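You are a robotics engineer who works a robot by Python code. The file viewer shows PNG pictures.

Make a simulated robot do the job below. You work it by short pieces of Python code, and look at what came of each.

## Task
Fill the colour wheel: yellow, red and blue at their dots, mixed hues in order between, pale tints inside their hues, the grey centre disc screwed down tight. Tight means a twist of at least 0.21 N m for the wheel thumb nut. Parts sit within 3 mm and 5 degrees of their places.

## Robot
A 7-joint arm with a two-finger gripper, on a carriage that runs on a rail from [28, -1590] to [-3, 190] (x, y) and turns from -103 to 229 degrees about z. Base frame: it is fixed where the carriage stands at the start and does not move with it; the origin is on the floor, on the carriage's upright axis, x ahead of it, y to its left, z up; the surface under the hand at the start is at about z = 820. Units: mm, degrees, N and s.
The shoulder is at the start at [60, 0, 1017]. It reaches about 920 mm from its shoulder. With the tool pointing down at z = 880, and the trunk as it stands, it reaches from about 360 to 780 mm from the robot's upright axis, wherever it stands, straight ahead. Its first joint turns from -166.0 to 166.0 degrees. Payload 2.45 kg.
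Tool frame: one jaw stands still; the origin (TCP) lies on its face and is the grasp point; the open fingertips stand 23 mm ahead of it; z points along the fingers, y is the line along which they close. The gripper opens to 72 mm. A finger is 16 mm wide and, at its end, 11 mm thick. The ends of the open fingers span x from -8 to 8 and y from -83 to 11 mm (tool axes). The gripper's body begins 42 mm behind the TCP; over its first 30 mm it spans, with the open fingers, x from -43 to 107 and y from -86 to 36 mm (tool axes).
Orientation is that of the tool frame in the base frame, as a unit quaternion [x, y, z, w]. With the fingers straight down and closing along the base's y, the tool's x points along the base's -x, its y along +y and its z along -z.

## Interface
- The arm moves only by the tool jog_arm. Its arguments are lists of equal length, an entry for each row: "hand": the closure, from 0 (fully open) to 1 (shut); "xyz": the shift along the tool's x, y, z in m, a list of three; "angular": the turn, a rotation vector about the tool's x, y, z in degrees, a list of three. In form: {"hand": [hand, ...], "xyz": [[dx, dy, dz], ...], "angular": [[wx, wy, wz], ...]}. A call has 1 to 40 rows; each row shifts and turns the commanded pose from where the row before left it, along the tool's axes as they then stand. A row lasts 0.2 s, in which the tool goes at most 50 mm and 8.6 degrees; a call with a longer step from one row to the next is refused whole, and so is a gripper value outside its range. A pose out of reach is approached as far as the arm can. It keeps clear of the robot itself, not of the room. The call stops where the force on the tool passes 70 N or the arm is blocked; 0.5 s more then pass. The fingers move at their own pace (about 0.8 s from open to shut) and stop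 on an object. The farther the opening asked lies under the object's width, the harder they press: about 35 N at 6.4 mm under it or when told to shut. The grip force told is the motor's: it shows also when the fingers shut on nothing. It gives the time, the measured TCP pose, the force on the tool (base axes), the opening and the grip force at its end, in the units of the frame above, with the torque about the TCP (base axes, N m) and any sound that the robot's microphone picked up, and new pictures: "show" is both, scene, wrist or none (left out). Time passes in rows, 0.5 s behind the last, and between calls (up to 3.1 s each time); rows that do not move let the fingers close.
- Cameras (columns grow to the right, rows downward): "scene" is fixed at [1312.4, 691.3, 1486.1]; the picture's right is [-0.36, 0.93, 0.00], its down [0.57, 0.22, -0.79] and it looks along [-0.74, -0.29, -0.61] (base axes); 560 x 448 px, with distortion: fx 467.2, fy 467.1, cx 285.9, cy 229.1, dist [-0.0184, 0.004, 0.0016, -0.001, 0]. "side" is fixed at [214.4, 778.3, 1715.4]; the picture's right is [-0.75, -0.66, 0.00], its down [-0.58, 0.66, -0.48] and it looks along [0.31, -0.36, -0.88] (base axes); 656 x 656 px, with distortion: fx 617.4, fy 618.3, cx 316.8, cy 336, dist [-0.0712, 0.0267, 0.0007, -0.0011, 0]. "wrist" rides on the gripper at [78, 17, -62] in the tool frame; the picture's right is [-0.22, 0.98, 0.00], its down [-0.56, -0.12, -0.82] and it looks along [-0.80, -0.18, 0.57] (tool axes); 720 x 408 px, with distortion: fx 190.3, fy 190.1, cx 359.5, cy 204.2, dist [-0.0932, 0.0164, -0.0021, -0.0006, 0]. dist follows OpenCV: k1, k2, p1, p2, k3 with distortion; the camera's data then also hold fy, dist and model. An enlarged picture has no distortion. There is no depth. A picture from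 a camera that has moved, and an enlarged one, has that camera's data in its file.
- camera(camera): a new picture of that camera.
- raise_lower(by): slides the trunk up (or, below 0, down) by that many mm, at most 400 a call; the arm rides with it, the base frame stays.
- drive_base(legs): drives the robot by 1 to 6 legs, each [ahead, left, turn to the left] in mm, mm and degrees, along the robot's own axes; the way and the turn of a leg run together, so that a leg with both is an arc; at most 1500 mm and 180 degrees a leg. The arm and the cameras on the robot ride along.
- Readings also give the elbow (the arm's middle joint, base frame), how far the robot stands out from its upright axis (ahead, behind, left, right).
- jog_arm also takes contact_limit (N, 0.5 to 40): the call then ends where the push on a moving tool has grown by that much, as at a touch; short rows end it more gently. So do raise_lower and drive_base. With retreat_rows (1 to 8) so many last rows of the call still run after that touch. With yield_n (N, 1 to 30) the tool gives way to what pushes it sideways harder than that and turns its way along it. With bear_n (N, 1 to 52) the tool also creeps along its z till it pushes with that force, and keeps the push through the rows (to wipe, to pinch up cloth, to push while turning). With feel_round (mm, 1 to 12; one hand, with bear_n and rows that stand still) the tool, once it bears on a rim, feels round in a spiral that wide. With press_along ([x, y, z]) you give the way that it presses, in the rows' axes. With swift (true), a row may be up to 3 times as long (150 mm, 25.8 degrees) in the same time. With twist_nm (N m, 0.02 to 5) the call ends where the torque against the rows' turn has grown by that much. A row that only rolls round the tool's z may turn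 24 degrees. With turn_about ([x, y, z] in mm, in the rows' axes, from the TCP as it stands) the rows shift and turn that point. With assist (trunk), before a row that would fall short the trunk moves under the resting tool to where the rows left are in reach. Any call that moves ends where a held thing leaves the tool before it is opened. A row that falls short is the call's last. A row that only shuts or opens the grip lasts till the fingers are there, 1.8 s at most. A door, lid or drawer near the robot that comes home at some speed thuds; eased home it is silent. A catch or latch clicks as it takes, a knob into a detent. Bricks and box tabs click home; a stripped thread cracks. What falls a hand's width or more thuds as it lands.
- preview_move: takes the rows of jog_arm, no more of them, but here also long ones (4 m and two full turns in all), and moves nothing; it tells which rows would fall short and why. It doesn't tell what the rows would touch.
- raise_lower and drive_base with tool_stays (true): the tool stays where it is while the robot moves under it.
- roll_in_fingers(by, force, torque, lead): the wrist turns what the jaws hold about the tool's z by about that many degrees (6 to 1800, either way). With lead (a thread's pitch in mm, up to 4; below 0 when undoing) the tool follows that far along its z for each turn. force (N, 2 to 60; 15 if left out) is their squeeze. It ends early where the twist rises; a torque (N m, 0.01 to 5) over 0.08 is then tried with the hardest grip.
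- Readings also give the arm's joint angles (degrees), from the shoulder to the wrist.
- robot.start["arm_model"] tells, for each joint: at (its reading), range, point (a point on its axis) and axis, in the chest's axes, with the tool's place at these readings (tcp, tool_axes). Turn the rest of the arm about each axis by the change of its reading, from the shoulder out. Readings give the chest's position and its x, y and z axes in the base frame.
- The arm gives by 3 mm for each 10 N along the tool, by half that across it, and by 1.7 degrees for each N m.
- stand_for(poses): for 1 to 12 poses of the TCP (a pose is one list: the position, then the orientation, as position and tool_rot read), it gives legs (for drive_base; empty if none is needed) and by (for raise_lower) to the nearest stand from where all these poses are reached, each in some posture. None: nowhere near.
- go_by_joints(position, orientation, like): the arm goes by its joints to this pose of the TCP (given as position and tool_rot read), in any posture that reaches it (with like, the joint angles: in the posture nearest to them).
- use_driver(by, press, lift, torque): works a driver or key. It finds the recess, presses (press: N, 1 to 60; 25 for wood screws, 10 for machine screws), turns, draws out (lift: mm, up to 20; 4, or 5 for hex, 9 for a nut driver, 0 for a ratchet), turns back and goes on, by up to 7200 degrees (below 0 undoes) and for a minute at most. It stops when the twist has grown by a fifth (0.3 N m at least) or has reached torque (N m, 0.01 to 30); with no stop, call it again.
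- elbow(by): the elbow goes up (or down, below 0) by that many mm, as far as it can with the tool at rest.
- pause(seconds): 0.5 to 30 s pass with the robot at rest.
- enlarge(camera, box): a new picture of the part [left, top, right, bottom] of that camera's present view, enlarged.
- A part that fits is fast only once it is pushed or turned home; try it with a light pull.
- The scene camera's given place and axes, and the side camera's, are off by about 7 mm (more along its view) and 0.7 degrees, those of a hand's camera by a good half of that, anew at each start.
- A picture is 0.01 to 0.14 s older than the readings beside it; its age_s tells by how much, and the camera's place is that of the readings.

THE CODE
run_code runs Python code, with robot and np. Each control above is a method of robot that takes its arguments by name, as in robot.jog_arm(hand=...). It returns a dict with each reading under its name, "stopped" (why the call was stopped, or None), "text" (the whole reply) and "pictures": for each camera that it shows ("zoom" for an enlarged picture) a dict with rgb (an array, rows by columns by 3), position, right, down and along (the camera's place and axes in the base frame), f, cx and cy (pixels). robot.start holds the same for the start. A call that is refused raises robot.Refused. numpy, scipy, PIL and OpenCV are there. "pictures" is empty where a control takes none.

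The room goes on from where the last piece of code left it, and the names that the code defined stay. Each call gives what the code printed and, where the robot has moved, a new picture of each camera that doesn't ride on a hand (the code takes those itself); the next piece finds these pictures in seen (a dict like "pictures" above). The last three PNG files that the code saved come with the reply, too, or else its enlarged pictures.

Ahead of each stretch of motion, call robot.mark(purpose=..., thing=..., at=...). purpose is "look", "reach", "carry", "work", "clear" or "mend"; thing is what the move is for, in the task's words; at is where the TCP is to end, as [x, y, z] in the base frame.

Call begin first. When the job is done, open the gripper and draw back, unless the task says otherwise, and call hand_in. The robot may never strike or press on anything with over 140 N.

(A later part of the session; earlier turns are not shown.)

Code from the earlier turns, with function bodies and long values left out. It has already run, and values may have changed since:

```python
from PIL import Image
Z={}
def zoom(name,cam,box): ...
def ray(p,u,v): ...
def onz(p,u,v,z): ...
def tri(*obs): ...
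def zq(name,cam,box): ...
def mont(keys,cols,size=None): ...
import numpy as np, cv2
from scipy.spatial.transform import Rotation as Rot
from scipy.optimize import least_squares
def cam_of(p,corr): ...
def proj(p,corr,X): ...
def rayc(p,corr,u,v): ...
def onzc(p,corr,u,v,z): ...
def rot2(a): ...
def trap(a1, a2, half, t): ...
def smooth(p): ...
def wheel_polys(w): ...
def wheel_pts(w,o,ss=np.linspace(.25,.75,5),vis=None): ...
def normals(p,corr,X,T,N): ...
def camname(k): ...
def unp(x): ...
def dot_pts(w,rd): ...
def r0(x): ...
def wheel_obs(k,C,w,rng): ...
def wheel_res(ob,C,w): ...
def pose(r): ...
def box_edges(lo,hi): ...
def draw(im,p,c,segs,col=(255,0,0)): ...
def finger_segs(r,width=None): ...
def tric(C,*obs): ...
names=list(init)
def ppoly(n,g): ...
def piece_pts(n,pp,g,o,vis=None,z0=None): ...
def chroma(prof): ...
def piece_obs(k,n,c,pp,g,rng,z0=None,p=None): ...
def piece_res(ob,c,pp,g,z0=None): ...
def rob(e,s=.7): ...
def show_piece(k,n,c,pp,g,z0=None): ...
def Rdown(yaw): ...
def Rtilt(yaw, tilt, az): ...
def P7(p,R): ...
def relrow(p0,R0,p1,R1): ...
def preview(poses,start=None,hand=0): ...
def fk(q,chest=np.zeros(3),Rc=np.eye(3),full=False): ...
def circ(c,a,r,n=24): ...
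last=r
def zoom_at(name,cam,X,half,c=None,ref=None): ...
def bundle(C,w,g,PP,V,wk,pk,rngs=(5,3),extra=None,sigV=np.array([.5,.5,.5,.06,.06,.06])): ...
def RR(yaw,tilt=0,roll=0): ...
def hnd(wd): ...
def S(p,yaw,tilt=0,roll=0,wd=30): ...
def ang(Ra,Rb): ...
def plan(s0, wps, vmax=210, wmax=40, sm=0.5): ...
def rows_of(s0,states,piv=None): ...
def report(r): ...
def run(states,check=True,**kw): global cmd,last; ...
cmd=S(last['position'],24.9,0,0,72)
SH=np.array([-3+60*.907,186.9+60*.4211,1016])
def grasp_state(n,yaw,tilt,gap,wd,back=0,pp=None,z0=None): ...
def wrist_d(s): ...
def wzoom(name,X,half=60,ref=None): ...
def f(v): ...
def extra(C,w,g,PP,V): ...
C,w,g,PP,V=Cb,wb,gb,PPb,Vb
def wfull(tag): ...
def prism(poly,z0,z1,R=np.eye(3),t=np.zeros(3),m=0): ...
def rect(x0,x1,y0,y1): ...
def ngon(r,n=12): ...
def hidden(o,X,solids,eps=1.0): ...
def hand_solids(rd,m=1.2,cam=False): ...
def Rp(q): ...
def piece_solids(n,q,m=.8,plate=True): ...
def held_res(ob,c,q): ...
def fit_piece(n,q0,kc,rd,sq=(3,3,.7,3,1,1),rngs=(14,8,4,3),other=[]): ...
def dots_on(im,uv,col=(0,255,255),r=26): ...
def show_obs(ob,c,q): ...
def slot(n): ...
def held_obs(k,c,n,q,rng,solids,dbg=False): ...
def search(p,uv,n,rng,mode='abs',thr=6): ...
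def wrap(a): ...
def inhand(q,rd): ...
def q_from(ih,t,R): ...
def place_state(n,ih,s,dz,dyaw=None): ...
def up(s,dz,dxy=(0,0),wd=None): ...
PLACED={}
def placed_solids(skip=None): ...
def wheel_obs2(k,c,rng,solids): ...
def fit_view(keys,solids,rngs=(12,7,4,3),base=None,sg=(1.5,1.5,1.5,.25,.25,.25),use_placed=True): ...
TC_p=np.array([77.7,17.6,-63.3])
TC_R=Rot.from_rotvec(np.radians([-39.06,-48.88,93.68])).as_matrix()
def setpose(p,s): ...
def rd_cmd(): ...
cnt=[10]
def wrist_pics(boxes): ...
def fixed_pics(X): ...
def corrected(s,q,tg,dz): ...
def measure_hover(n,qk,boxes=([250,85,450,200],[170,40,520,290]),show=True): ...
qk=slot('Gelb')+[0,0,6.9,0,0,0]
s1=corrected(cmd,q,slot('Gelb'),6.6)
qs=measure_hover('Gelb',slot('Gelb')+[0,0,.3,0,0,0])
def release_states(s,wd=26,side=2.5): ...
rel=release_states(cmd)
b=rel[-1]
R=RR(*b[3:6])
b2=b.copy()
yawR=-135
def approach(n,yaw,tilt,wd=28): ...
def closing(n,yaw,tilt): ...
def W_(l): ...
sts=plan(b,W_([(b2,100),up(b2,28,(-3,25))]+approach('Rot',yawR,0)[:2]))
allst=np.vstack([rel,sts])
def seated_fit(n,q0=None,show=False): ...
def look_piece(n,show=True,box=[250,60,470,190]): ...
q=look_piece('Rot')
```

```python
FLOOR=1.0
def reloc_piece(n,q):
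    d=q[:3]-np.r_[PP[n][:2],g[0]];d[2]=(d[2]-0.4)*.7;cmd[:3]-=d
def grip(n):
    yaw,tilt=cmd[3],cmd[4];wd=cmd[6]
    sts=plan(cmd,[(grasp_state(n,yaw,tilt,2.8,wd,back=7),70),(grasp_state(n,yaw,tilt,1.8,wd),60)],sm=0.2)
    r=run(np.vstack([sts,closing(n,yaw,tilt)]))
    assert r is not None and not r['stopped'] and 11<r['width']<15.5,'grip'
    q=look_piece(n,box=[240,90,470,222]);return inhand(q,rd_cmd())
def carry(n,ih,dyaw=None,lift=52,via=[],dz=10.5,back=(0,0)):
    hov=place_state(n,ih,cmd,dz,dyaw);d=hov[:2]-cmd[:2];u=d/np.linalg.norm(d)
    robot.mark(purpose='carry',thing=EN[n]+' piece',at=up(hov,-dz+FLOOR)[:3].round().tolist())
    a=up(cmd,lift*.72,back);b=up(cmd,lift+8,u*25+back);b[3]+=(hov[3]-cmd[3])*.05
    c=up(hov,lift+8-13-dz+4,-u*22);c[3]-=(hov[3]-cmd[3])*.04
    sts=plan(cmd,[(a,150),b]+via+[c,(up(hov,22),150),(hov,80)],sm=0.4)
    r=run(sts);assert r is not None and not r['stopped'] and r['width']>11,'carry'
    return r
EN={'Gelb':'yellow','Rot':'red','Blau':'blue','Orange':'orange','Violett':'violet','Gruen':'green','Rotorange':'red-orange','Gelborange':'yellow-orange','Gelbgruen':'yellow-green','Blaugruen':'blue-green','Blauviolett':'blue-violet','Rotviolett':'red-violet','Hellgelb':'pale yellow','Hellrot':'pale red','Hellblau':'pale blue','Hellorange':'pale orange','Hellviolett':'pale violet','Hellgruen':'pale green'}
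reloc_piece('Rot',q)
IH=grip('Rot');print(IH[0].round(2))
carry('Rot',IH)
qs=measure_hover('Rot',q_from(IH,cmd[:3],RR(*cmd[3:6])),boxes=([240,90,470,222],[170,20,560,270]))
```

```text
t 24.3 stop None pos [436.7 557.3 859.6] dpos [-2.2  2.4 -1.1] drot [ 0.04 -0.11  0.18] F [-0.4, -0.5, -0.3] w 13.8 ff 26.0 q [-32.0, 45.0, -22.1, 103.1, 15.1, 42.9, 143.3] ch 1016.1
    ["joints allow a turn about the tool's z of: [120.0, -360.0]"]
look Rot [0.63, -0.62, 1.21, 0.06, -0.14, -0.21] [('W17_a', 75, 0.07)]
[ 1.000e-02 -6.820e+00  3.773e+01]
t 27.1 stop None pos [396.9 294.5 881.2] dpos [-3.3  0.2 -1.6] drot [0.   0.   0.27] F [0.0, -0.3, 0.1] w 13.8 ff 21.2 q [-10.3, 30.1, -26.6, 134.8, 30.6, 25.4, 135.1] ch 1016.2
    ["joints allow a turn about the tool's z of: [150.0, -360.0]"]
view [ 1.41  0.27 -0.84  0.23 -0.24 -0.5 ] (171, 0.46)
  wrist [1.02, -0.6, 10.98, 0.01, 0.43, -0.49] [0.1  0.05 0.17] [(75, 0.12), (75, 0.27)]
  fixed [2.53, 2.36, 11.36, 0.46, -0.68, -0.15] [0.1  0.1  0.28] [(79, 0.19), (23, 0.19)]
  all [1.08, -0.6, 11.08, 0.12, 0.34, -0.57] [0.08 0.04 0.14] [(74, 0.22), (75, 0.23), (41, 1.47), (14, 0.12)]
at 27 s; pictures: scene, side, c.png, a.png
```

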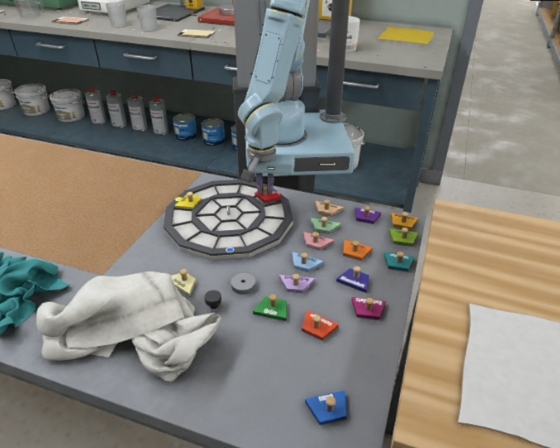

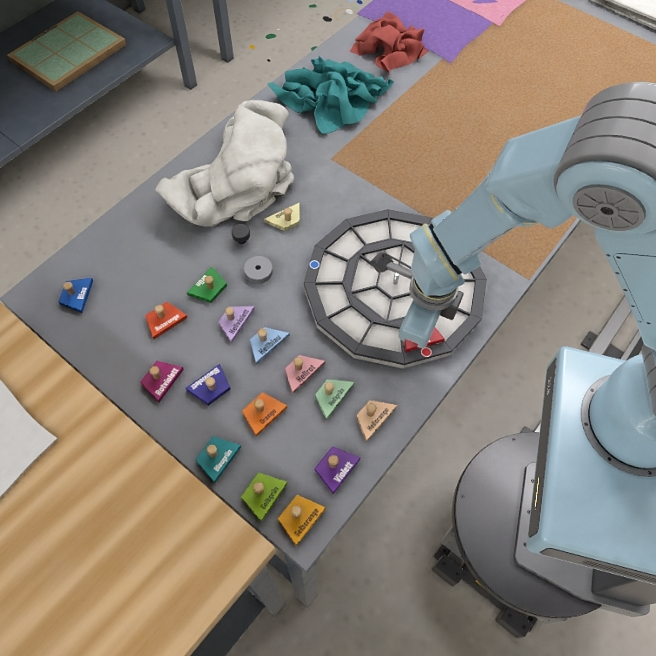

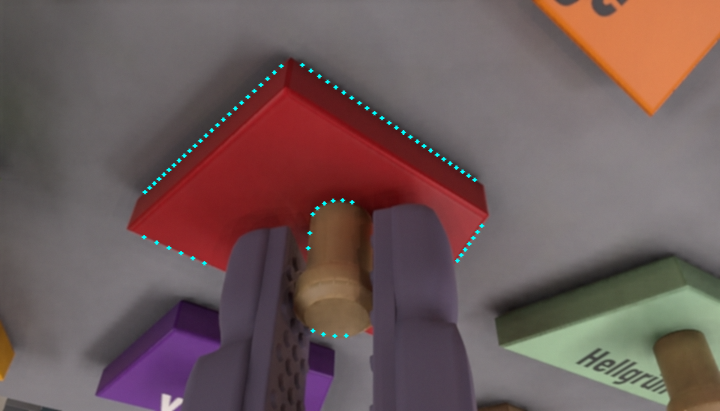

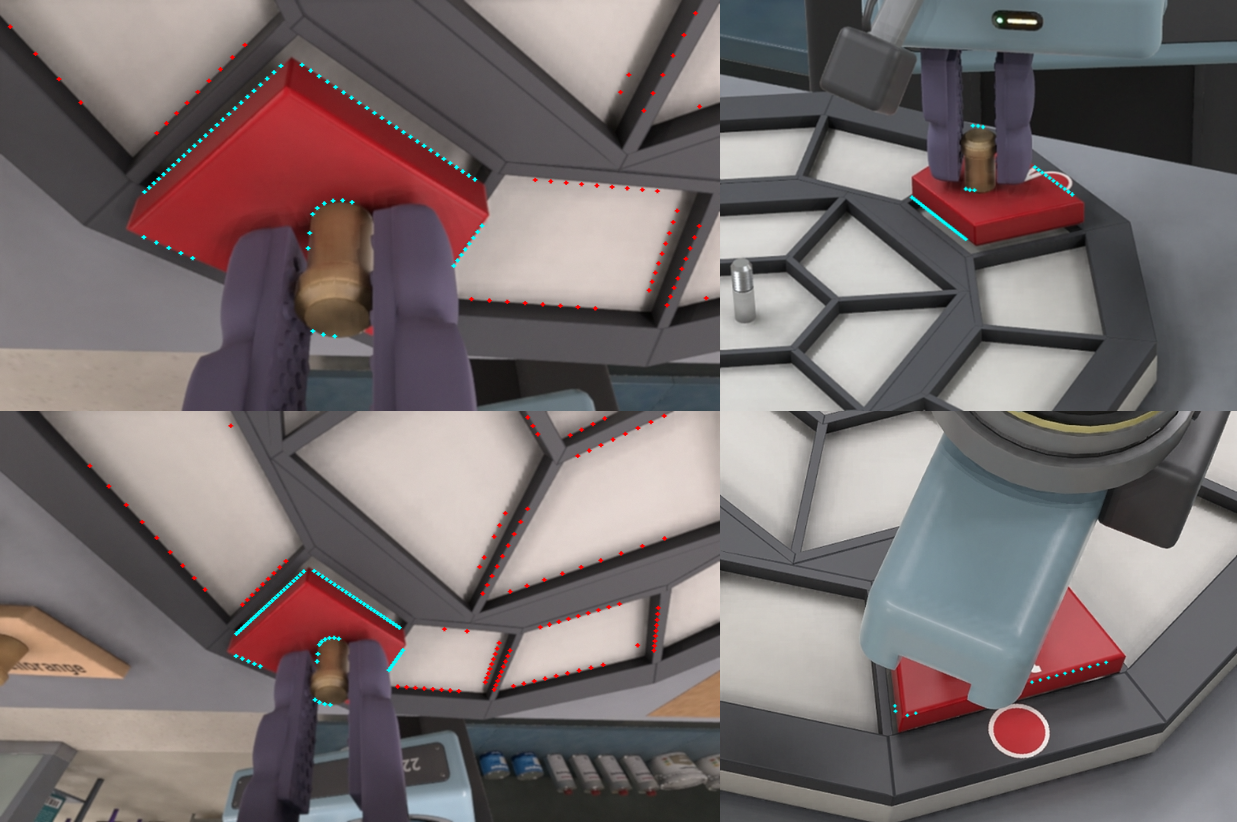

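```python
cmd[:3]+=np.array([-1.96,1.96,-0.99])
def v_from_raw(k):
    p=Z[k];o,R=cam_of(p,None);t=(np.array(p['raw'][0])+np.array(last['position'])+RR(*cmd[3:6])@TC_p)/2
    return np.r_[R@(t-o),0,0,0]
def fit_view(keys,solids,rngs=(20,12,7,4,3),sg=(1.5,1.5,1.5,.25,.25,.25),use_placed=True):
    base=C['wrist'];v0=v_from_raw(keys[0]);v=v0.copy()
    for rng in rngs:
        obs=[wheel_obs2(k,base+v,max(2.5,rng*min(1,Z[k]['f']/600)),solids+placed_solids()) for k in keys]
        if use_placed:
            for k in keys:
                o,R=cam_of(Z[k],base+v)
                for n,q in PLACED.items():
                    cc=R@(q[:3]-o)
                    if cc[2]<45: continue
                    uv=proj(Z[k],base+v,q[:3])[0];H,W=Z[k]['rgb'].shape[:2]
                    if not(-60<uv[0]<W+60 and -60<uv[1]<H+60): continue
                    ob=held_obs(k,base+v,n,q,max(2.5,rng*min(1,Z[k]['f']/600)),solids+placed_solids(n));m=ob['Xl'][:,2]>1
                    obs.append(dict(k=k,X=ob['Xl'][m]@Rp(q).T+q[:3],q=ob['q'][m],n=ob['n'][m],wt=.6))
        obs=[o for o in obs if len(o['X'])]
        res=lambda y,o:((proj(Z[o['k']],base+y,o['X'])-o['q'])*o['n']).sum(1)
        f=lambda y:np.concatenate([rob(res(y,o),max(.8,rng/4))*.6*o.get('wt',1) for o in obs]+[(y-v0)/np.array(sg)])
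        s=least_squares(f,v);v=s.x
    e=np.concatenate([res(v,o) for o in obs])
    return v,obs,(len(e),round(float(np.median(abs(e))),2))
def measure_hover(n,ih,boxes=([240,90,470,222],[170,20,560,270]),show=True):
    rd=rd_cmd();ks=wrist_pics(boxes);fx=fixed_pics(slot(n)[:3]+[0,0,10])
    o,Rc=cam_of(Z[ks[0]],None);rd['position']=rd['position']+Rc.T@v_from_raw(ks[0])[:3];qk=q_from(ih,*pose(rd))
    v,wo,info=fit_view(ks,hand_solids(rd,2)+piece_solids(n,qk,3))
    o0,R0=cam_of(Z[ks[0]],C['wrist']);o1,R1_=cam_of(Z[ks[0]],C['wrist']+v);M=R1_.T@R0
    t=o1+M@(cmd[:3]-o0);Rt=M@RR(*cmd[3:6]);rd['position']=t;rd['tool_rot']=Rot.from_matrix(Rt).as_quat();qk=q_from(ih,t,Rt)
    print('view: tool-cmd',(t-cmd[:3]).round(2),np.degrees(Rot.from_matrix(M).as_rotvec()).round(2),info)
    kw=[(k,C['wrist']+v) for k in ks];out=[]
    for nm,kc in (('wrist',kw),('fixed',fx),('all',kw+fx)):
        q,obs,info,sd=fit_piece(n,qk if not out else out[0],kc,rd,sq=(2,2,1.,3,.7,.7),rngs=(10,5,3) if not out else (6,4,3),other=placed_solids(n));d=q-slot(n);d[3]=wrap(d[3]);out.append(q)
        print(' ',nm,d.round(2).tolist(),sd[[0,1,3]].round(2),[i[1:] for i in info])
    if show:
        ims=[]
        for (o,c) in obs[:2]:
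            im=show_obs(o,c,q)
            for ww in wo:
                if ww['k']==o['k']: dots_on(im,proj(Z[o['k']],c,ww['X']),(255,0,0))
            ims.append(im)
        A=mont(ims,1);B=np.vstack([cv2.resize(show_obs(*obs[-2],q),(517,411)),cv2.resize(show_obs(*obs[-1],q),(517,517))[53:464]])
        Image.fromarray(np.hstack([A,B])).save('a.png')
    return out
qs=measure_hover('Rot',IH)
```

```text
view: tool-cmd [ 0.72 -0.87 -1.16] [-0.04 -0.02  0.27] (210, 0.15)
  wrist [-1.14, 1.07, 8.38, 0.16, -0.1, -0.46] [0.1  0.04 0.17] [(75, 0.11), (75, 0.29)]
  fixed [-1.22, 1.05, 8.5, 0.32, -0.25, -0.33] [0.09 0.09 0.2 ] [(75, 0.09), (32, 0.1)]
  all [-1.11, 1.05, 8.48, 0.27, -0.22, -0.38] [0.06 0.04 0.12] [(75, 0.17), (75, 0.27), (74, 0.19), (31, 0.26)]
at 27 s; pictures: a.png
```

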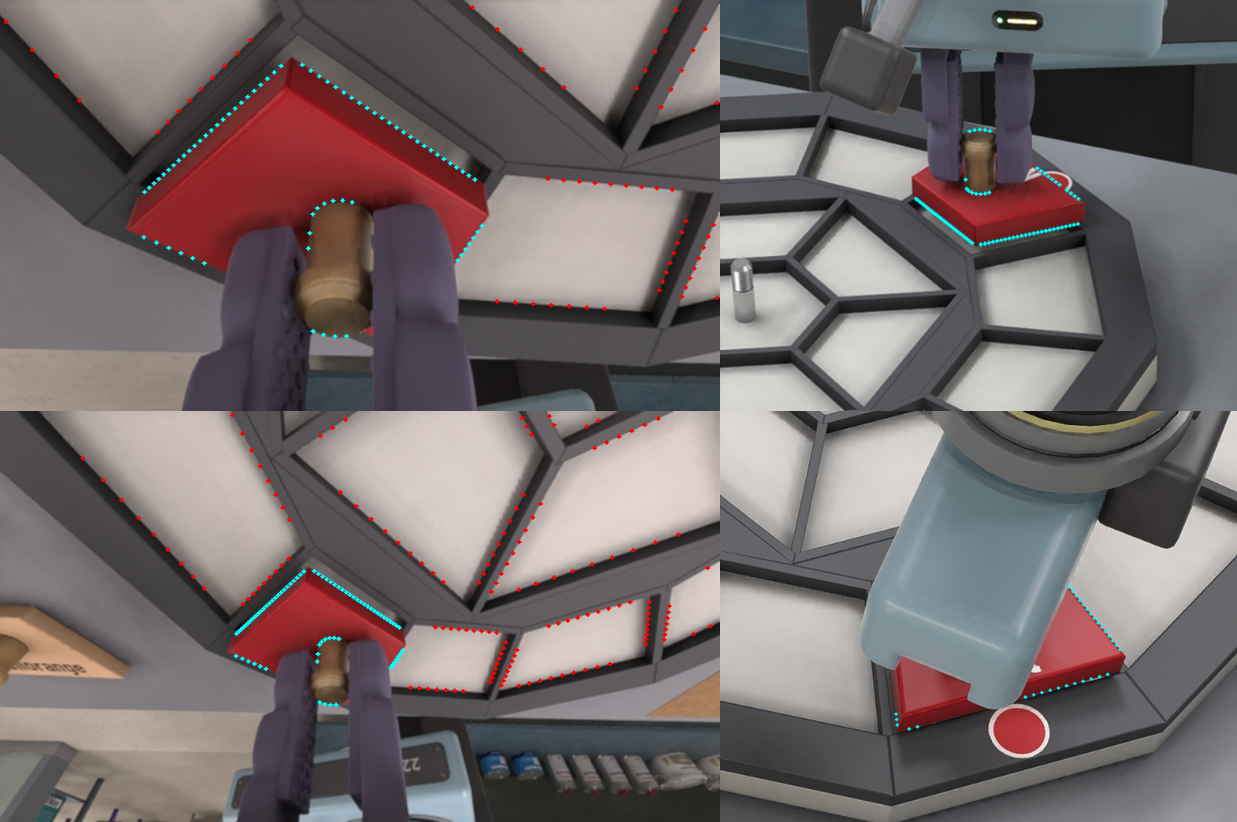

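```python
def dq(n,q):
    d=q-slot(n);d[3]=wrap(d[3]);return d
def worst(n,q):
    # largest overhang of the piece's corners beyond their centred place, normal to the pocket's walls
    P=ppoly(n,g);T=np.roll(P,-1,0)-P;N=np.stack([T[:,1],-T[:,0]],1);N/=np.linalg.norm(N,axis=1)[:,None]
    d=dq(n,q);Dd=P@rot2(d[3]).T-P+rot2(-slot(n)[3])@d[:2]
    return max(max(Dd[i]@N[i],Dd[(i+1)%4]@N[i]) for i in range(4))
def seat(n,ih,qs,tol=0.75,**kw):
    q=qs[-1];tg=slot(n)
    for it in range(3):
        assert np.linalg.norm(qs[0][:2]-q[:2])<0.6,'cameras disagree'
        if worst(n,q)<(tol if it==0 else 0.9): break
        s1=corrected(cmd,q,tg,min(7.2,dq(n,q)[2]));run([s1],check=False)
        qs=measure_hover(n,ih,**kw);q=qs[-1]
    print('overhang before last correction',round(worst(n,q),2))
    s1=corrected(cmd,q,tg,min(6.9,dq(n,q)[2]));h=min(6.9,dq(n,q)[2])-FLOOR
    z0=cmd[2]-dq(n,q)[2]
    r=run([s1]+[up(s1,-d) for d in (1.6,h-1.6,h+0.2)],check=False,contact_limit=4)
    ks=wrist_pics([[240,90,470,222],[170,20,560,270]]);rd=rd_cmd();qk=q_from(ih,*pose(rd))
    v,wo,info=fit_view(ks,hand_solids(rd,2)+piece_solids(n,qk,3))
    o0,R0=cam_of(Z[ks[0]],C['wrist']);o1,R1_=cam_of(Z[ks[0]],C['wrist']+v);M=R1_.T@R0;t=o1+M@(cmd[:3]-o0)
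    qk=q_from(ih,t,M@RR(*cmd[3:6]));print('in pocket (hand):',dq(n,qk).round(2).tolist(),'tool-cmd',(t-cmd[:3]).round(2),info)
    Image.fromarray(Z[ks[0]]['rgb']).save('b.png')
    return r,dq(n,qk)
r,d=seat('Rot',IH,qs)
```

```text
t 27.8 stop None pos [400.  294.6 880. ] dpos [ 0.6 -0.6 -0.5] drot [0.   0.   0.07] F [0.4, -0.4, -0.5] w 13.8 ff 20.8 q [-10.1, 30.4, -26.6, 134.5, 30.9, 25.5, 135.2] ch 1016.2
    ["joints allow a turn about the tool's z of: [150.0, -360.0]"]
view: tool-cmd [ 1.33 -0.68 -1.11] [-0.07  0.01  0.03] (217, 0.17)
  wrist [0.63, 0.18, 7.16, -0.32, -0.12, -0.42] [0.1  0.05 0.17] [(75, 0.13), (75, 0.31)]
  fixed [0.6, 0.13, 7.21, -0.22, -0.33, -0.16] [0.09 0.09 0.2 ] [(75, 0.12), (32, 0.06)]
  all [0.64, 0.16, 7.21, -0.21, -0.29, -0.21] [0.06 0.04 0.11] [(75, 0.13), (75, 0.33), (75, 0.14), (32, 0.12)]
overhang before last correction 0.7
t 29.0 stop None pos [398.6 295.3 873.8] dpos [-0.2  0.3 -0.3] drot [ 0.    0.   -0.14] F [-0.4, -1.1, -0.9] w 13.8 ff 21.0 q [-9.2, 31.1, -25.5, 134.7, 32.3, 24.3, 134.5] ch 1016.2
    ["joints allow a turn about the tool's z of: [150.0, -360.0]"]
in pocket (hand): [0.06, 0.5, 1.6, -0.17, -0.27, -0.1] tool-cmd [ 1.54 -0.22 -0.21] (214, 0.16)
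at 29 s; pictures: scene, side, a.png, b.png
```

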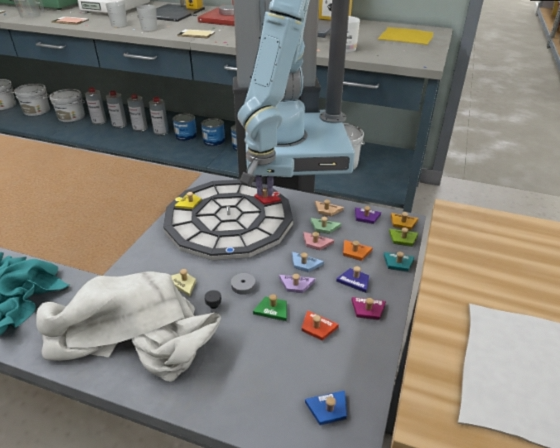

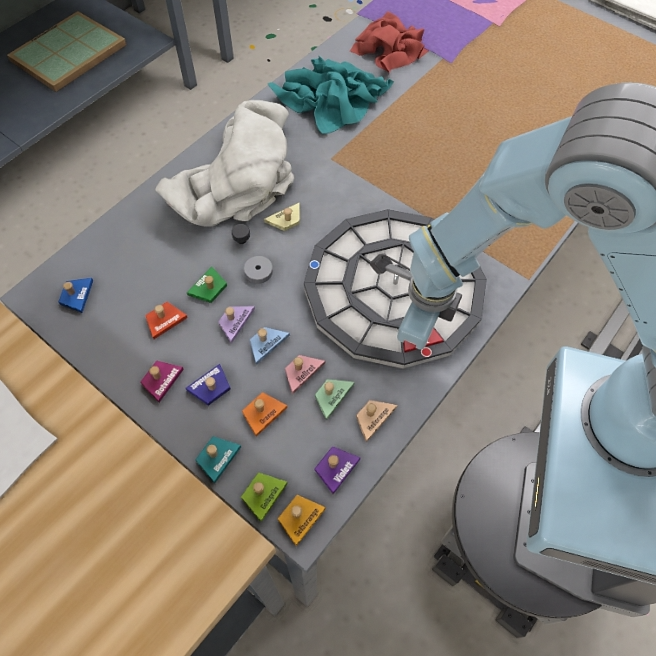

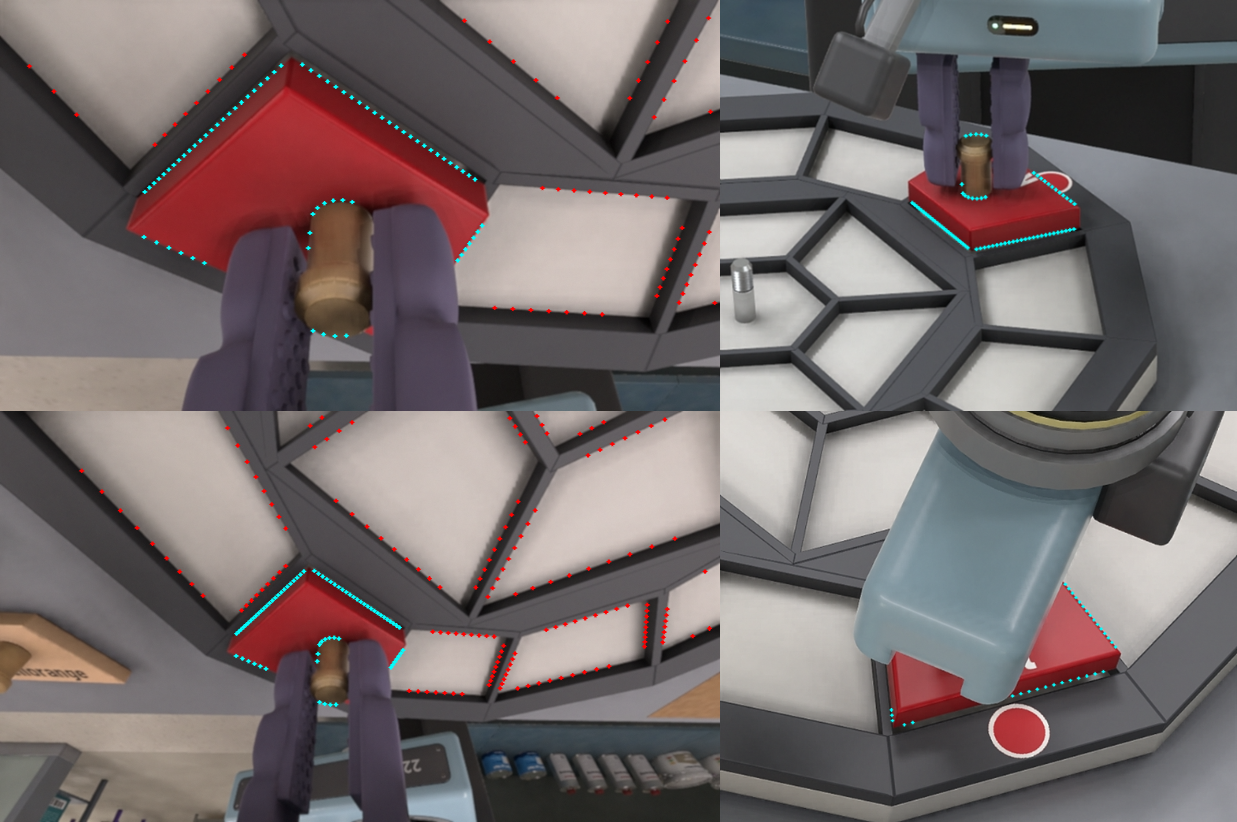

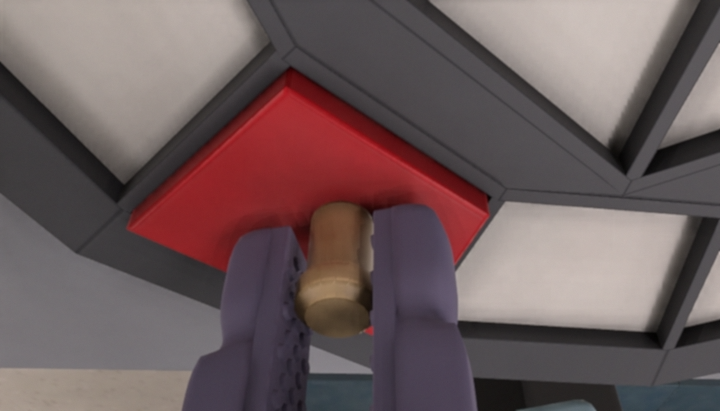

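```python
sp=robot.start['pictures']
print('cloth edge',[onzc(sp['side'],C['side'],u,v,830)[:2].round().tolist() for u,v in [(157,183),(170,205),(195,226),(215,227),(232,220),(248,221),(262,208),(280,196),(294,178)]])
print('cloth pts',tric(C,('s1',97,10),('c1',263,250)))
pb=PP['Blau'];ZT=g[0]+g[1]
Pc=np.r_[pb[:2]+rot2(pb[2])@[14,-16],ZT];print(Pc,np.linalg.norm(Pc[:2]-SH[:2]))
TIP=np.array([-7.7,-72.3,22.7])
def tip_state(P,al,tilt,roll=0,wd=72):
    R=RR(al-180,tilt,roll);return S(np.array(P)-R@TIP,al-180,tilt,roll,wd)
for ro in (-1.5,1.5): print(ro,RR(3.5-180,64,ro)[2,1])
def hand_cloud(s):
    P=[];wd=s[6]
    def bx(lo,hi,n=5):
        G=np.stack(np.meshgrid(*[np.linspace(a,b,n) for a,b in zip(lo,hi)]),-1).reshape(-1,3);return G
    parts={'fixed':bx([-8,0,-42],[8,12,23],7),'body':bx([-20,-86,-78],[20,31,-42],9),'box':bx([-43,-18,-85],[-20,18,-45],7),'cam':bx([62,-5,-100],[107,40,-42])}
    parts['ring']=np.array([[36*np.cos(a),36*np.sin(a),z] for a in np.linspace(0,6.28,24) for z in np.linspace(-150,-78,9)])
    sph=np.random.RandomState(0).randn(400,3);parts['wrist']=sph/np.linalg.norm(sph,axis=1)[:,None]*57+[0,0,-181.6]
    R=RR(*s[3:6]);return {k:v@R.T+s[:3] for k,v in parts.items()}
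def clearance(s,skip):
    out={}
    for k,P in hand_cloud(s).items():
        best=(P[:,2].min()-g[0],'table')
        for n in names:
            if n in skip or n in PLACED: continue
            for N,d in piece_solids(n,np.r_[PP[n][:2],g[0],PP[n][2],0,0],0):
                e=(P@N.T-d).max(1).min()
                if e<best[0]: best=(e,n)
        out[k]=(round(float(best[0]),1),best[1])
    return out
Pe=np.r_[802,490,ZT]
def drag_state(f,ro=1.5):
    return tip_state(Pc+(Pe-Pc)*f,3.5+2*f,np.interp(f,[0,.25,.5,.75,1],[64,52,43.5,36.5,31]),ro)
SHL=SH-[0,0,70]
for f in np.linspace(0,1,9):
    s=drag_state(f);print(round(f,2),s[:5].round(1),'wrist',np.linalg.norm(s[:3]-RR(*s[3:6])[:,2]*181.6-SHL).round(1),clearance(s,['Blau','Rot']))
```

```text
cloth edge [[972.0, 353.0], [913.0, 374.0], [841.0, 378.0], [811.0, 356.0], [799.0, 325.0], [775.0, 307.0], [777.0, 268.0], [771.0, 225.0], [781.0, 174.0]]
cloth pts (array([871. , 417.7, 938. ]), 10.5)
[878.44485874 621.97013161 831.19903594] 922.9894599937546
-1.5 0.023527685289397433
1.5 -0.023527685289397447
0.0 [ 865.   548.5  846.4 -176.5   64. ] wrist 728.3 {'fixed': (7.1, 'table'), 'body': (24.3, 'table'), 'box': (5.3, 'table'), 'cam': (79.6, 'Rotorange'), 'ring': (7.0, 'Rotorange'), 'wrist': (23.4, 'Rotorange')}
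0.12 [ 857.5  532.1  848.2 -176.2   58. ] wrist 722.2 {'fixed': (7.2, 'table'), 'body': (25.9, 'Rotorange'), 'box': (7.9, 'Rotorange'), 'cam': (84.7, 'Rotorange'), 'ring': (13.4, 'Rotorange'), 'wrist': (35.2, 'Rotorange')}
0.25 [ 850.1  515.7  849.7 -176.    52. ] wrist 718.8 {'fixed': (7.3, 'table'), 'body': (26.6, 'Rotorange'), 'box': (15.4, 'Rotorange'), 'cam': (89.0, 'Rotorange'), 'ring': (22.6, 'Rotorange'), 'wrist': (52.2, 'Rotorange')}
0.38 [ 842.3  499.2  850.8 -175.8   47.8] wrist 713.4 {'fixed': (7.4, 'table'), 'body': (26.9, 'Rotorange'), 'box': (20.6, 'Rotorange'), 'cam': (91.3, 'Rotorange'), 'ring': (29.7, 'Rotorange'), 'wrist': (63.6, 'Gruen')}
0.5 [ 834.5  482.8  851.7 -175.5   43.5] wrist 709.3 {'fixed': (7.5, 'table'), 'body': (26.2, 'Rotorange'), 'box': (23.4, 'Gruen'), 'cam': (94.8, 'Rotorange'), 'ring': (30.4, 'Gruen'), 'wrist': (74.0, 'Gruen')}
0.62 [ 826.6  466.4  852.3 -175.2   40. ] wrist 704.2 {'fixed': (7.6, 'table'), 'body': (23.3, 'Rotorange'), 'box': (21.1, 'Gruen'), 'cam': (94.1, 'Gruen'), 'ring': (35.9, 'Gruen'), 'wrist': (81.6, 'Gruen')}
0.75 [ 818.6  450.   852.9 -175.    36.5] wrist 700.0 {'fixed': (7.7, 'table'), 'body': (22.9, 'Rotorange'), 'box': (20.2, 'Gruen'), 'cam': (91.7, 'Gruen'), 'ring': (41.1, 'Gruen'), 'wrist': (88.8, 'Gruen')}
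0.88 [ 810.4  433.6  853.3 -174.8   33.8] wrist 694.3 {'fixed': (7.8, 'table'), 'body': (28.1, 'Rotorange'), 'box': (16.8, 'Gruen'), 'cam': (90.9, 'Gruen'), 'ring': (45.1, 'Gruen'), 'wrist': (94.1, 'Gruen')}
1.0 [ 802.3  417.2  853.6 -174.5   31. ] wrist 689.3 {'fixed': (7.9, 'table'), 'body': (27.1, 'Gruen'), 'box': (19.2, 'Gruen'), 'cam': (89.8, 'Gruen'), 'ring': (48.9, 'Gruen'), 'wrist': (99.2, 'Gruen')}
at 29 s; pictures: none, as the robot has not moved
```

```python
Z['S0']=sp['side'];Z['C0']=sp['scene']
print('cloth tip',tric(C,('W2_full',446,185),('c1',258,246)), tric(C,('W2_full',446,185),('S0',190,222)))
Pe=np.r_[793,486,ZT]
def drag_state(f,ro=1.5):
    return tip_state(Pc+(Pe-Pc)*f,3.5+8*f*f,np.interp(f,[0,.125,.25,.5,.75,1],[64,57,50.5,41,34.5,30]),ro)
for f in np.linspace(0,1,9):
    s=drag_state(f);print(round(f,2),s[:5].round(1),'wrist',np.linalg.norm(s[:3]-RR(*s[3:6])[:,2]*181.6-SHL).round(1),min(clearance(s,['Blau','Rot']).values()))
rel=release_states(cmd);b=rel[-1]
s_hi=up(drag_state(0),78)
mid=S([640,470,975],-172,30,0,55)
sts=plan(b,[(up(b,32),130),up(b,62,(40,28),34),mid,up(s_hi,12,(-40,-18)),(s_hi,120)])
allst=np.vstack([rel,sts]);print(len(allst),robot.preview_move(**rows_of(cmd,allst))['text'])
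test=np.vstack([allst[::2],[s_hi]+[up(drag_state(f),70) for f in np.linspace(0,1,12)]])
print(len(test),robot.preview_move(**rows_of(cmd,test))['text'])
Image.fromarray(cv2.resize(Z['W2_full']['rgb'][:300,330:],None,fx=2,fy=2)).save('a.png')
```

```text
cloth tip (array([818.7, 387.8, 870.9]), 1.0) (array([820.9, 394.8, 877.9]), 8.6)
0.0 [ 865.   548.5  846.4 -176.5   64. ] wrist 728.3 (5.3, 'table')
0.12 [ 856.5  531.6  848.4 -176.4   57. ] wrist 722.9 (7.1, 'Rotorange')
0.25 [ 848.3  514.7  850.1 -176.    50.5] wrist 719.7 (7.3, 'table')
0.38 [ 840.1  497.8  851.2 -175.4   45.8] wrist 714.8 (7.4, 'table')
0.5 [ 832.2  480.8  852.1 -174.5   41. ] wrist 711.7 (7.6, 'table')
0.62 [ 824.2  463.9  852.7 -173.4   37.8] wrist 705.9 (7.7, 'table')
0.75 [ 816.5  447.1  853.2 -172.    34.5] wrist 701.2 (7.8, 'table')
0.88 [ 808.7  430.3  853.5 -170.4   32.2] wrist 694.6 (7.9, 'table')
1.0 [ 801.3  413.7  853.8 -168.5   30. ] wrist 688.9 (7.9, 'table')
20 would fall short: row 19, 20 (row 19: joint 7 at its end (1 is at the shoulder); short by 15.0 mm and 0.0 degrees; another posture of the arm reaches the last pose; with assist the robot looks for a place from which the rows are in reach)
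23 would fall short: row 10, 11, 12, 13 (row 10: joint 7 at its end (1 is at the shoulder); short by 16.0 mm and 1.0 degrees; another posture of the arm reaches the last pose; with assist the robot looks for a place from which the rows are in reach)
at 29 s; pictures: scene, side, a.png
```

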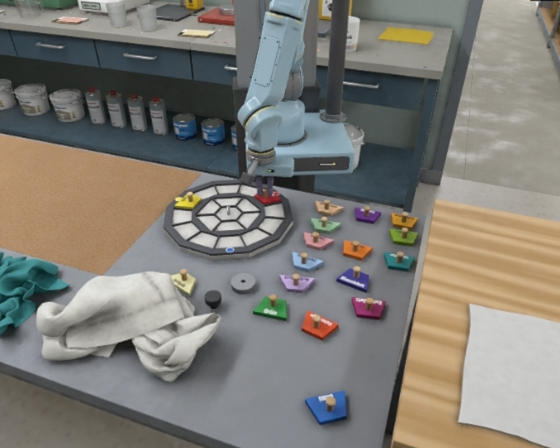

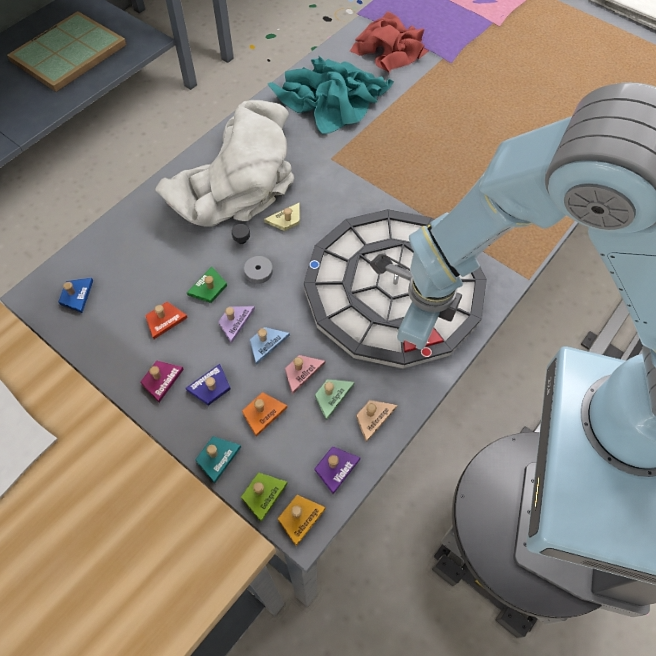

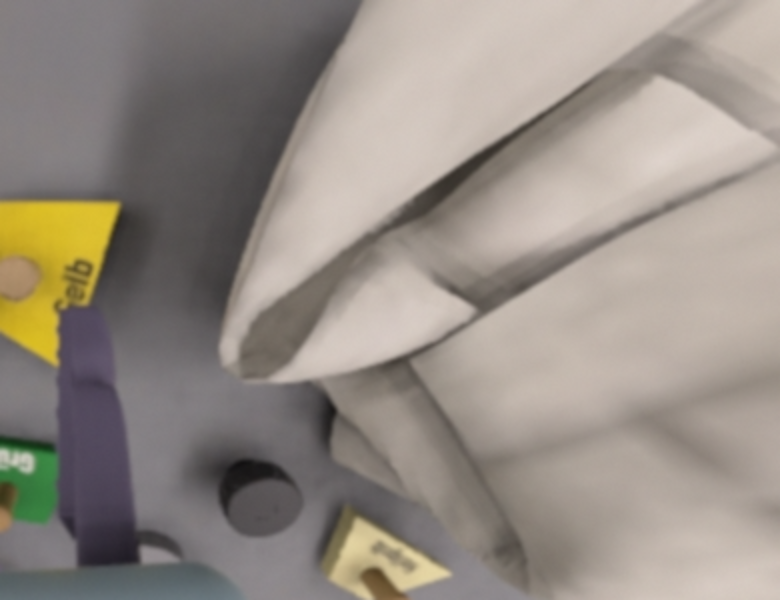

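```python
TIP=np.array([-7.5,-82.5,22.5])
Pc=np.r_[pb[:2]+rot2(pb[2])@[14,-16],ZT];Pe=np.r_[797,487,ZT]
def drag_state(f):
    return tip_state(Pc+(Pe-Pc)*f,18.5+1*f,np.interp(f,[0,.125,.25,.5,.75,1],[78,68,60,49,41,35]),np.interp(f,[0,1],[-28,-40]))
SHL=SH-[0,0,45]
for f in np.linspace(0,1,9):
    s=drag_state(f);wc=s[:3]-RR(*s[3:6])[:,2]*181.6;print(round(f,2),s[:6].round(1),'wrist',wc.round(),np.linalg.norm(wc-SHL).round(1),sorted([(v,k) for k,v in clearance(s,['Blau','Rot']).items()])[:3])
rel=release_states(cmd);b=rel[-1]
s_hi=up(drag_state(0),53)
mid=S([640,440,965],-163,38,-14,55)
sts=plan(b,[(up(b,32),130),up(b,62,(40,24),34),mid,up(s_hi,14,(-40,-16)),(s_hi,120)])
allst=np.vstack([rel,sts]);print(len(allst),robot.preview_move(**rows_of(cmd,allst))['text'])
test=np.vstack([allst,[up(drag_state(f),45) for f in np.linspace(0,1,12)]])
print(len(test),robot.preview_move(**rows_of(cmd,test))['text'])
```

```text
0.0 [ 888.5  552.2  880.2 -161.5   78.   -28. ] wrist [720. 496. 918.] 728.3 [((10.5, 'table'), 'body'), ((13.2, 'Gruen'), 'wrist'), ((21.1, 'Rotorange'), 'ring')]
0.12 [ 887.   539.5  883.3 -161.4   68.   -29.5] wrist [727. 486. 951.] 729.5 [((20.9, 'Rotorange'), 'body'), ((35.5, 'table'), 'box'), ((39.3, 'Rotorange'), 'ring')]
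0.25 [ 884.3  526.5  884.8 -161.2   60.   -31. ] wrist [735. 476. 976.] 733.1 [((17.6, 'Rotorange'), 'body'), ((45.6, 'table'), 'box'), ((45.6, 'table'), 'fixed')]
0.38 [ 879.6  512.9  885.5 -161.1   54.5  -32.5] wrist [740. 465. 991.] 733.6 [((21.0, 'Rotorange'), 'body'), ((44.9, 'table'), 'fixed'), ((52.5, 'table'), 'box')]
0.5 [ 875.   499.4  885.5 -161.    49.   -34. ] wrist [ 745.  455. 1005.] 736.0 [((24.5, 'Rotorange'), 'body'), ((43.6, 'table'), 'fixed'), ((55.2, 'Gruen'), 'box')]
0.62 [ 869.2  485.6  885.3 -160.9   45.   -35.5] wrist [ 748.  444. 1014.] 735.1 [((30.0, 'Rotorange'), 'body'), ((42.7, 'table'), 'fixed'), ((57.5, 'Gruen'), 'box')]
0.75 [ 863.3  471.8  884.7 -160.8   41.   -37. ] wrist [ 751.  432. 1022.] 735.0 [((34.9, 'Rotorange'), 'body'), ((41.4, 'table'), 'fixed'), ((57.8, 'Gruen'), 'box')]
0.88 [ 856.5  457.7  884.2 -160.6   38.   -38.5] wrist [ 751.  421. 1027.] 732.2 [((32.6, 'Gruen'), 'body'), ((40.4, 'table'), 'fixed'), ((60.7, 'Gruen'), 'box')]
1.0 [ 849.7  443.7  883.3 -160.5   35.   -40. ] wrist [ 752.  409. 1032.] 729.8 [((25.3, 'Gruen'), 'body'), ((39.2, 'table'), 'fixed'), ((63.5, 'Gruen'), 'box')]
21 every row is in reach
33 every row is in reach
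at 29 s; pictures: scene, side
```

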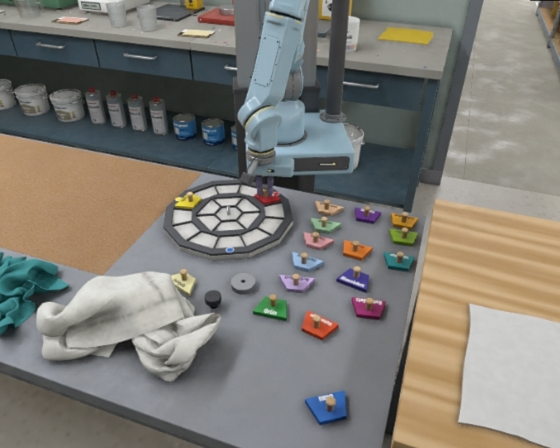

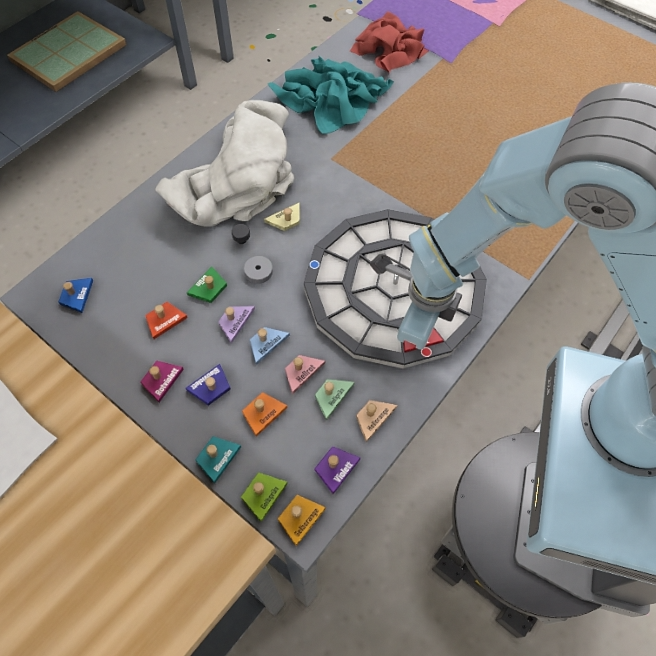

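```python
def drag_state(f):
    return tip_state(Pc+(Pe-Pc)*f,18.5-1*f,np.interp(f,[0,.125,.25,.5,.75,1],[78,70.5,64,54,45.5,39]),np.interp(f,[0,1],[-28,-30]))
for f in np.linspace(0,1,9):
    s=drag_state(f);wc=s[:3]-RR(*s[3:6])[:,2]*181.6;print(round(f,2),s[:6].round(1),np.linalg.norm(wc-SHL).round(1),sorted([(v,k) for k,v in clearance(s,['Blau','Rot']).items()])[:2])
robot.mark(purpose='clear',thing='red piece',at=up(cmd,35)[:3].round().tolist())
robot.mark(purpose='reach',thing='blue piece',at=drag_state(0)[:3].round().tolist())
r=run(allst);print(r['elbow'],r['torque'])
PLACED['Rot']=seated_fit('Rot')
ks=wrist_pics([[100,0,460,204]]);zoom_at('Cb1','scene',Pc+[0,-20,30],60);zoom_at('Sb1','side',Pc+[0,-20,30],70)
Image.fromarray(show_piece(ks[0],'Blau',C['wrist'],PP['Blau'],g)).save('a.png')
im=Z['Cb1']['rgb'].copy();draw(im,Z['Cb1'],C['scene'],finger_segs(last),(0,255,0));Image.fromarray(im).save('b.png')
im=Z['Sb1']['rgb'].copy();draw(im,Z['Sb1'],C['side'],finger_segs(last),(0,255,0));Image.fromarray(im).save('c.png')
```

```text
0.0 [ 888.5  552.2  880.2 -161.5   78.   -28. ] 728.3 [((10.5, 'table'), 'body'), ((13.2, 'Gruen'), 'wrist')]
0.12 [ 884.4  537.6  881.7 -161.6   70.5  -28.2] 724.0 [((18.0, 'Rotorange'), 'body'), ((31.3, 'table'), 'box')]
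0.25 [ 879.6  522.7  882.4 -161.8   64.   -28.5] 721.5 [((15.3, 'Rotorange'), 'body'), ((38.7, 'table'), 'box')]
0.38 [ 873.6  507.5  882.4 -161.9   59.   -28.8] 718.0 [((14.3, 'Rotorange'), 'body'), ((42.8, 'table'), 'fixed')]
0.5 [ 867.6  492.1  882.1 -162.    54.   -29. ] 716.2 [((18.9, 'Rotorange'), 'body'), ((41.2, 'table'), 'fixed')]
0.62 [ 861.   476.6  881.5 -162.1   49.8  -29.2] 713.6 [((26.4, 'Rotorange'), 'body'), ((39.6, 'table'), 'fixed')]
0.75 [ 854.3  461.1  880.6 -162.2   45.5  -29.5] 712.0 [((33.1, 'Rotorange'), 'body'), ((37.8, 'table'), 'fixed')]
0.88 [ 846.8  445.2  879.8 -162.4   42.2  -29.8] 708.1 [((30.6, 'Gruen'), 'body'), ((36.3, 'table'), 'fixed')]
1.0 [ 839.2  429.3  878.7 -162.5   39.   -30. ] 704.7 [((21.6, 'Gruen'), 'body'), ((34.7, 'table'), 'fixed')]
t 33.9 stop None pos [889.3 552.4 935. ] dpos [0.8 0.2 1.8] drot [-0.07 -0.17 -0.  ] F [-0.4, 0.5, 0.3] w 72.3 ff 0.0 q [1.9, 81.5, -0.5, 27.2, 35.0, -9.3, 123.4] ch 1018.2
    ["joints allow a turn about the tool's z of: [160.0, -360.0]"]
[424.1, 370.7, 1041.0] [0.02, 0.0, 0.05]
seated Rot [0.06, 0.2, 0.32, -0.02, 0.12, -0.07] [(15, 0.04), (0, 0)]
at 34 s; pictures: scene, side, a.png, b.png, c.png
```

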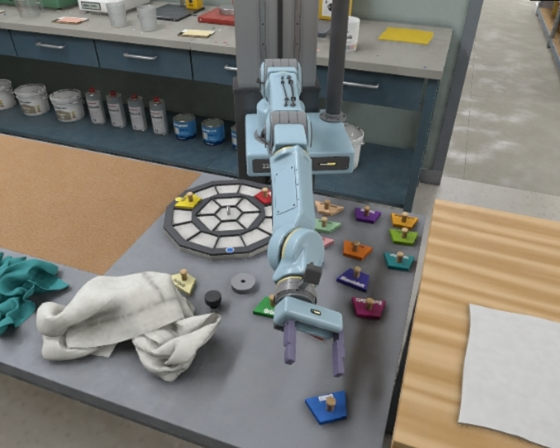

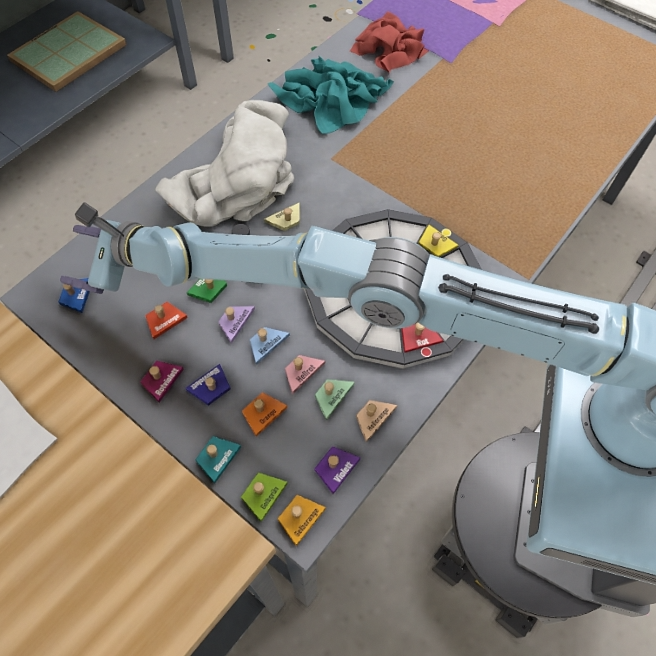

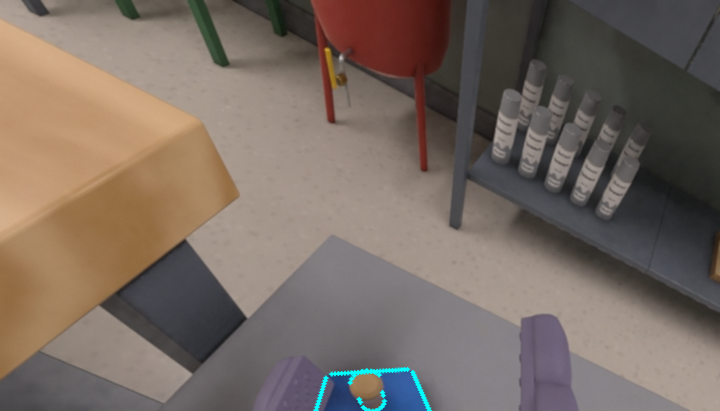

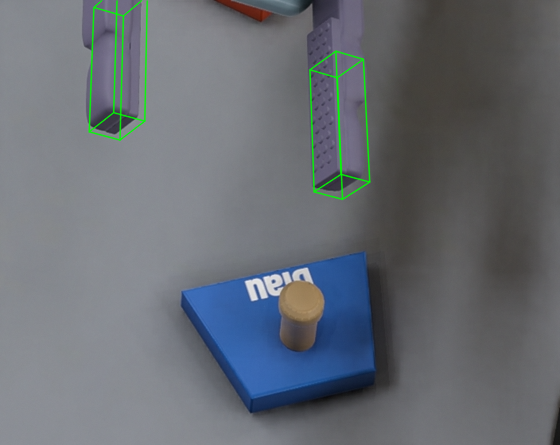

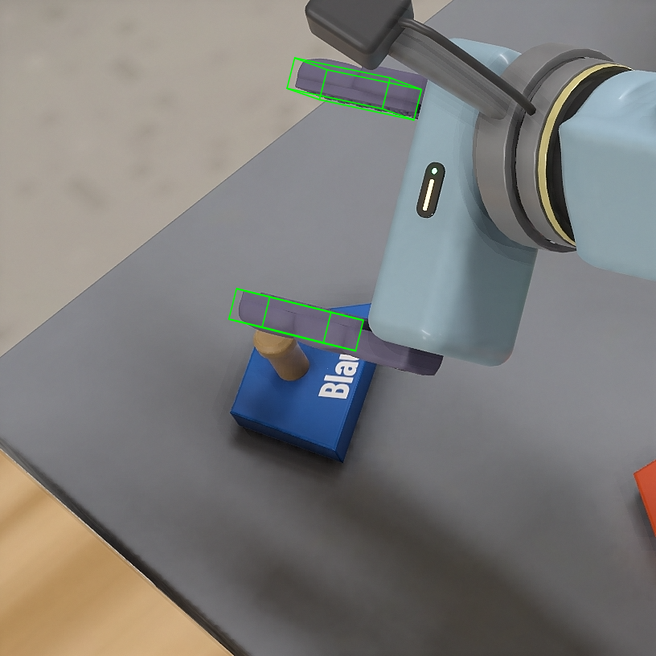

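```python
r=robot.raise_lower(by=-45,contact_limit=4);cmd[2]-=45;last=r;report(r);print(r['elbow'])
Pc=Pc+np.r_[rot2(23)@[3,1],0];print(Pc)
s0=drag_state(0)
print(robot.preview_move(**rows_of(cmd,[up(s0,5),s0]+[drag_state(f) for f in np.linspace(.05,1,20)]))['text'])
zoom_at('Cb2','scene',Pc+[0,-20,15],45);zoom_at('Sb2','side',Pc+[0,-10,15],55)
im=Z['Cb2']['rgb'].copy();draw(im,Z['Cb2'],C['scene'],finger_segs(last),(0,255,0));Image.fromarray(im).save('b.png')
im=Z['Sb2']['rgb'].copy();draw(im,Z['Sb2'],C['side'],finger_segs(last),(0,255,0));Image.fromarray(im).save('c.png')
```

```text
t 37.2 stop None pos [889.3 551.8 889.7] dpos [ 0.8 -0.4  1.5] drot [-0.07 -0.17 -0.  ] F [1.0, 0.7, 0.1] w 72.3 ff 0.1 q [1.8, 81.7, -0.8, 27.0, 35.3, -9.2, 123.3] ch 973.7
[426.8, 372.0, 994.5]
[880.81564217 624.06282985 831.19903594]
every row is in reach
at 37 s; pictures: scene, side, b.png, c.png
```

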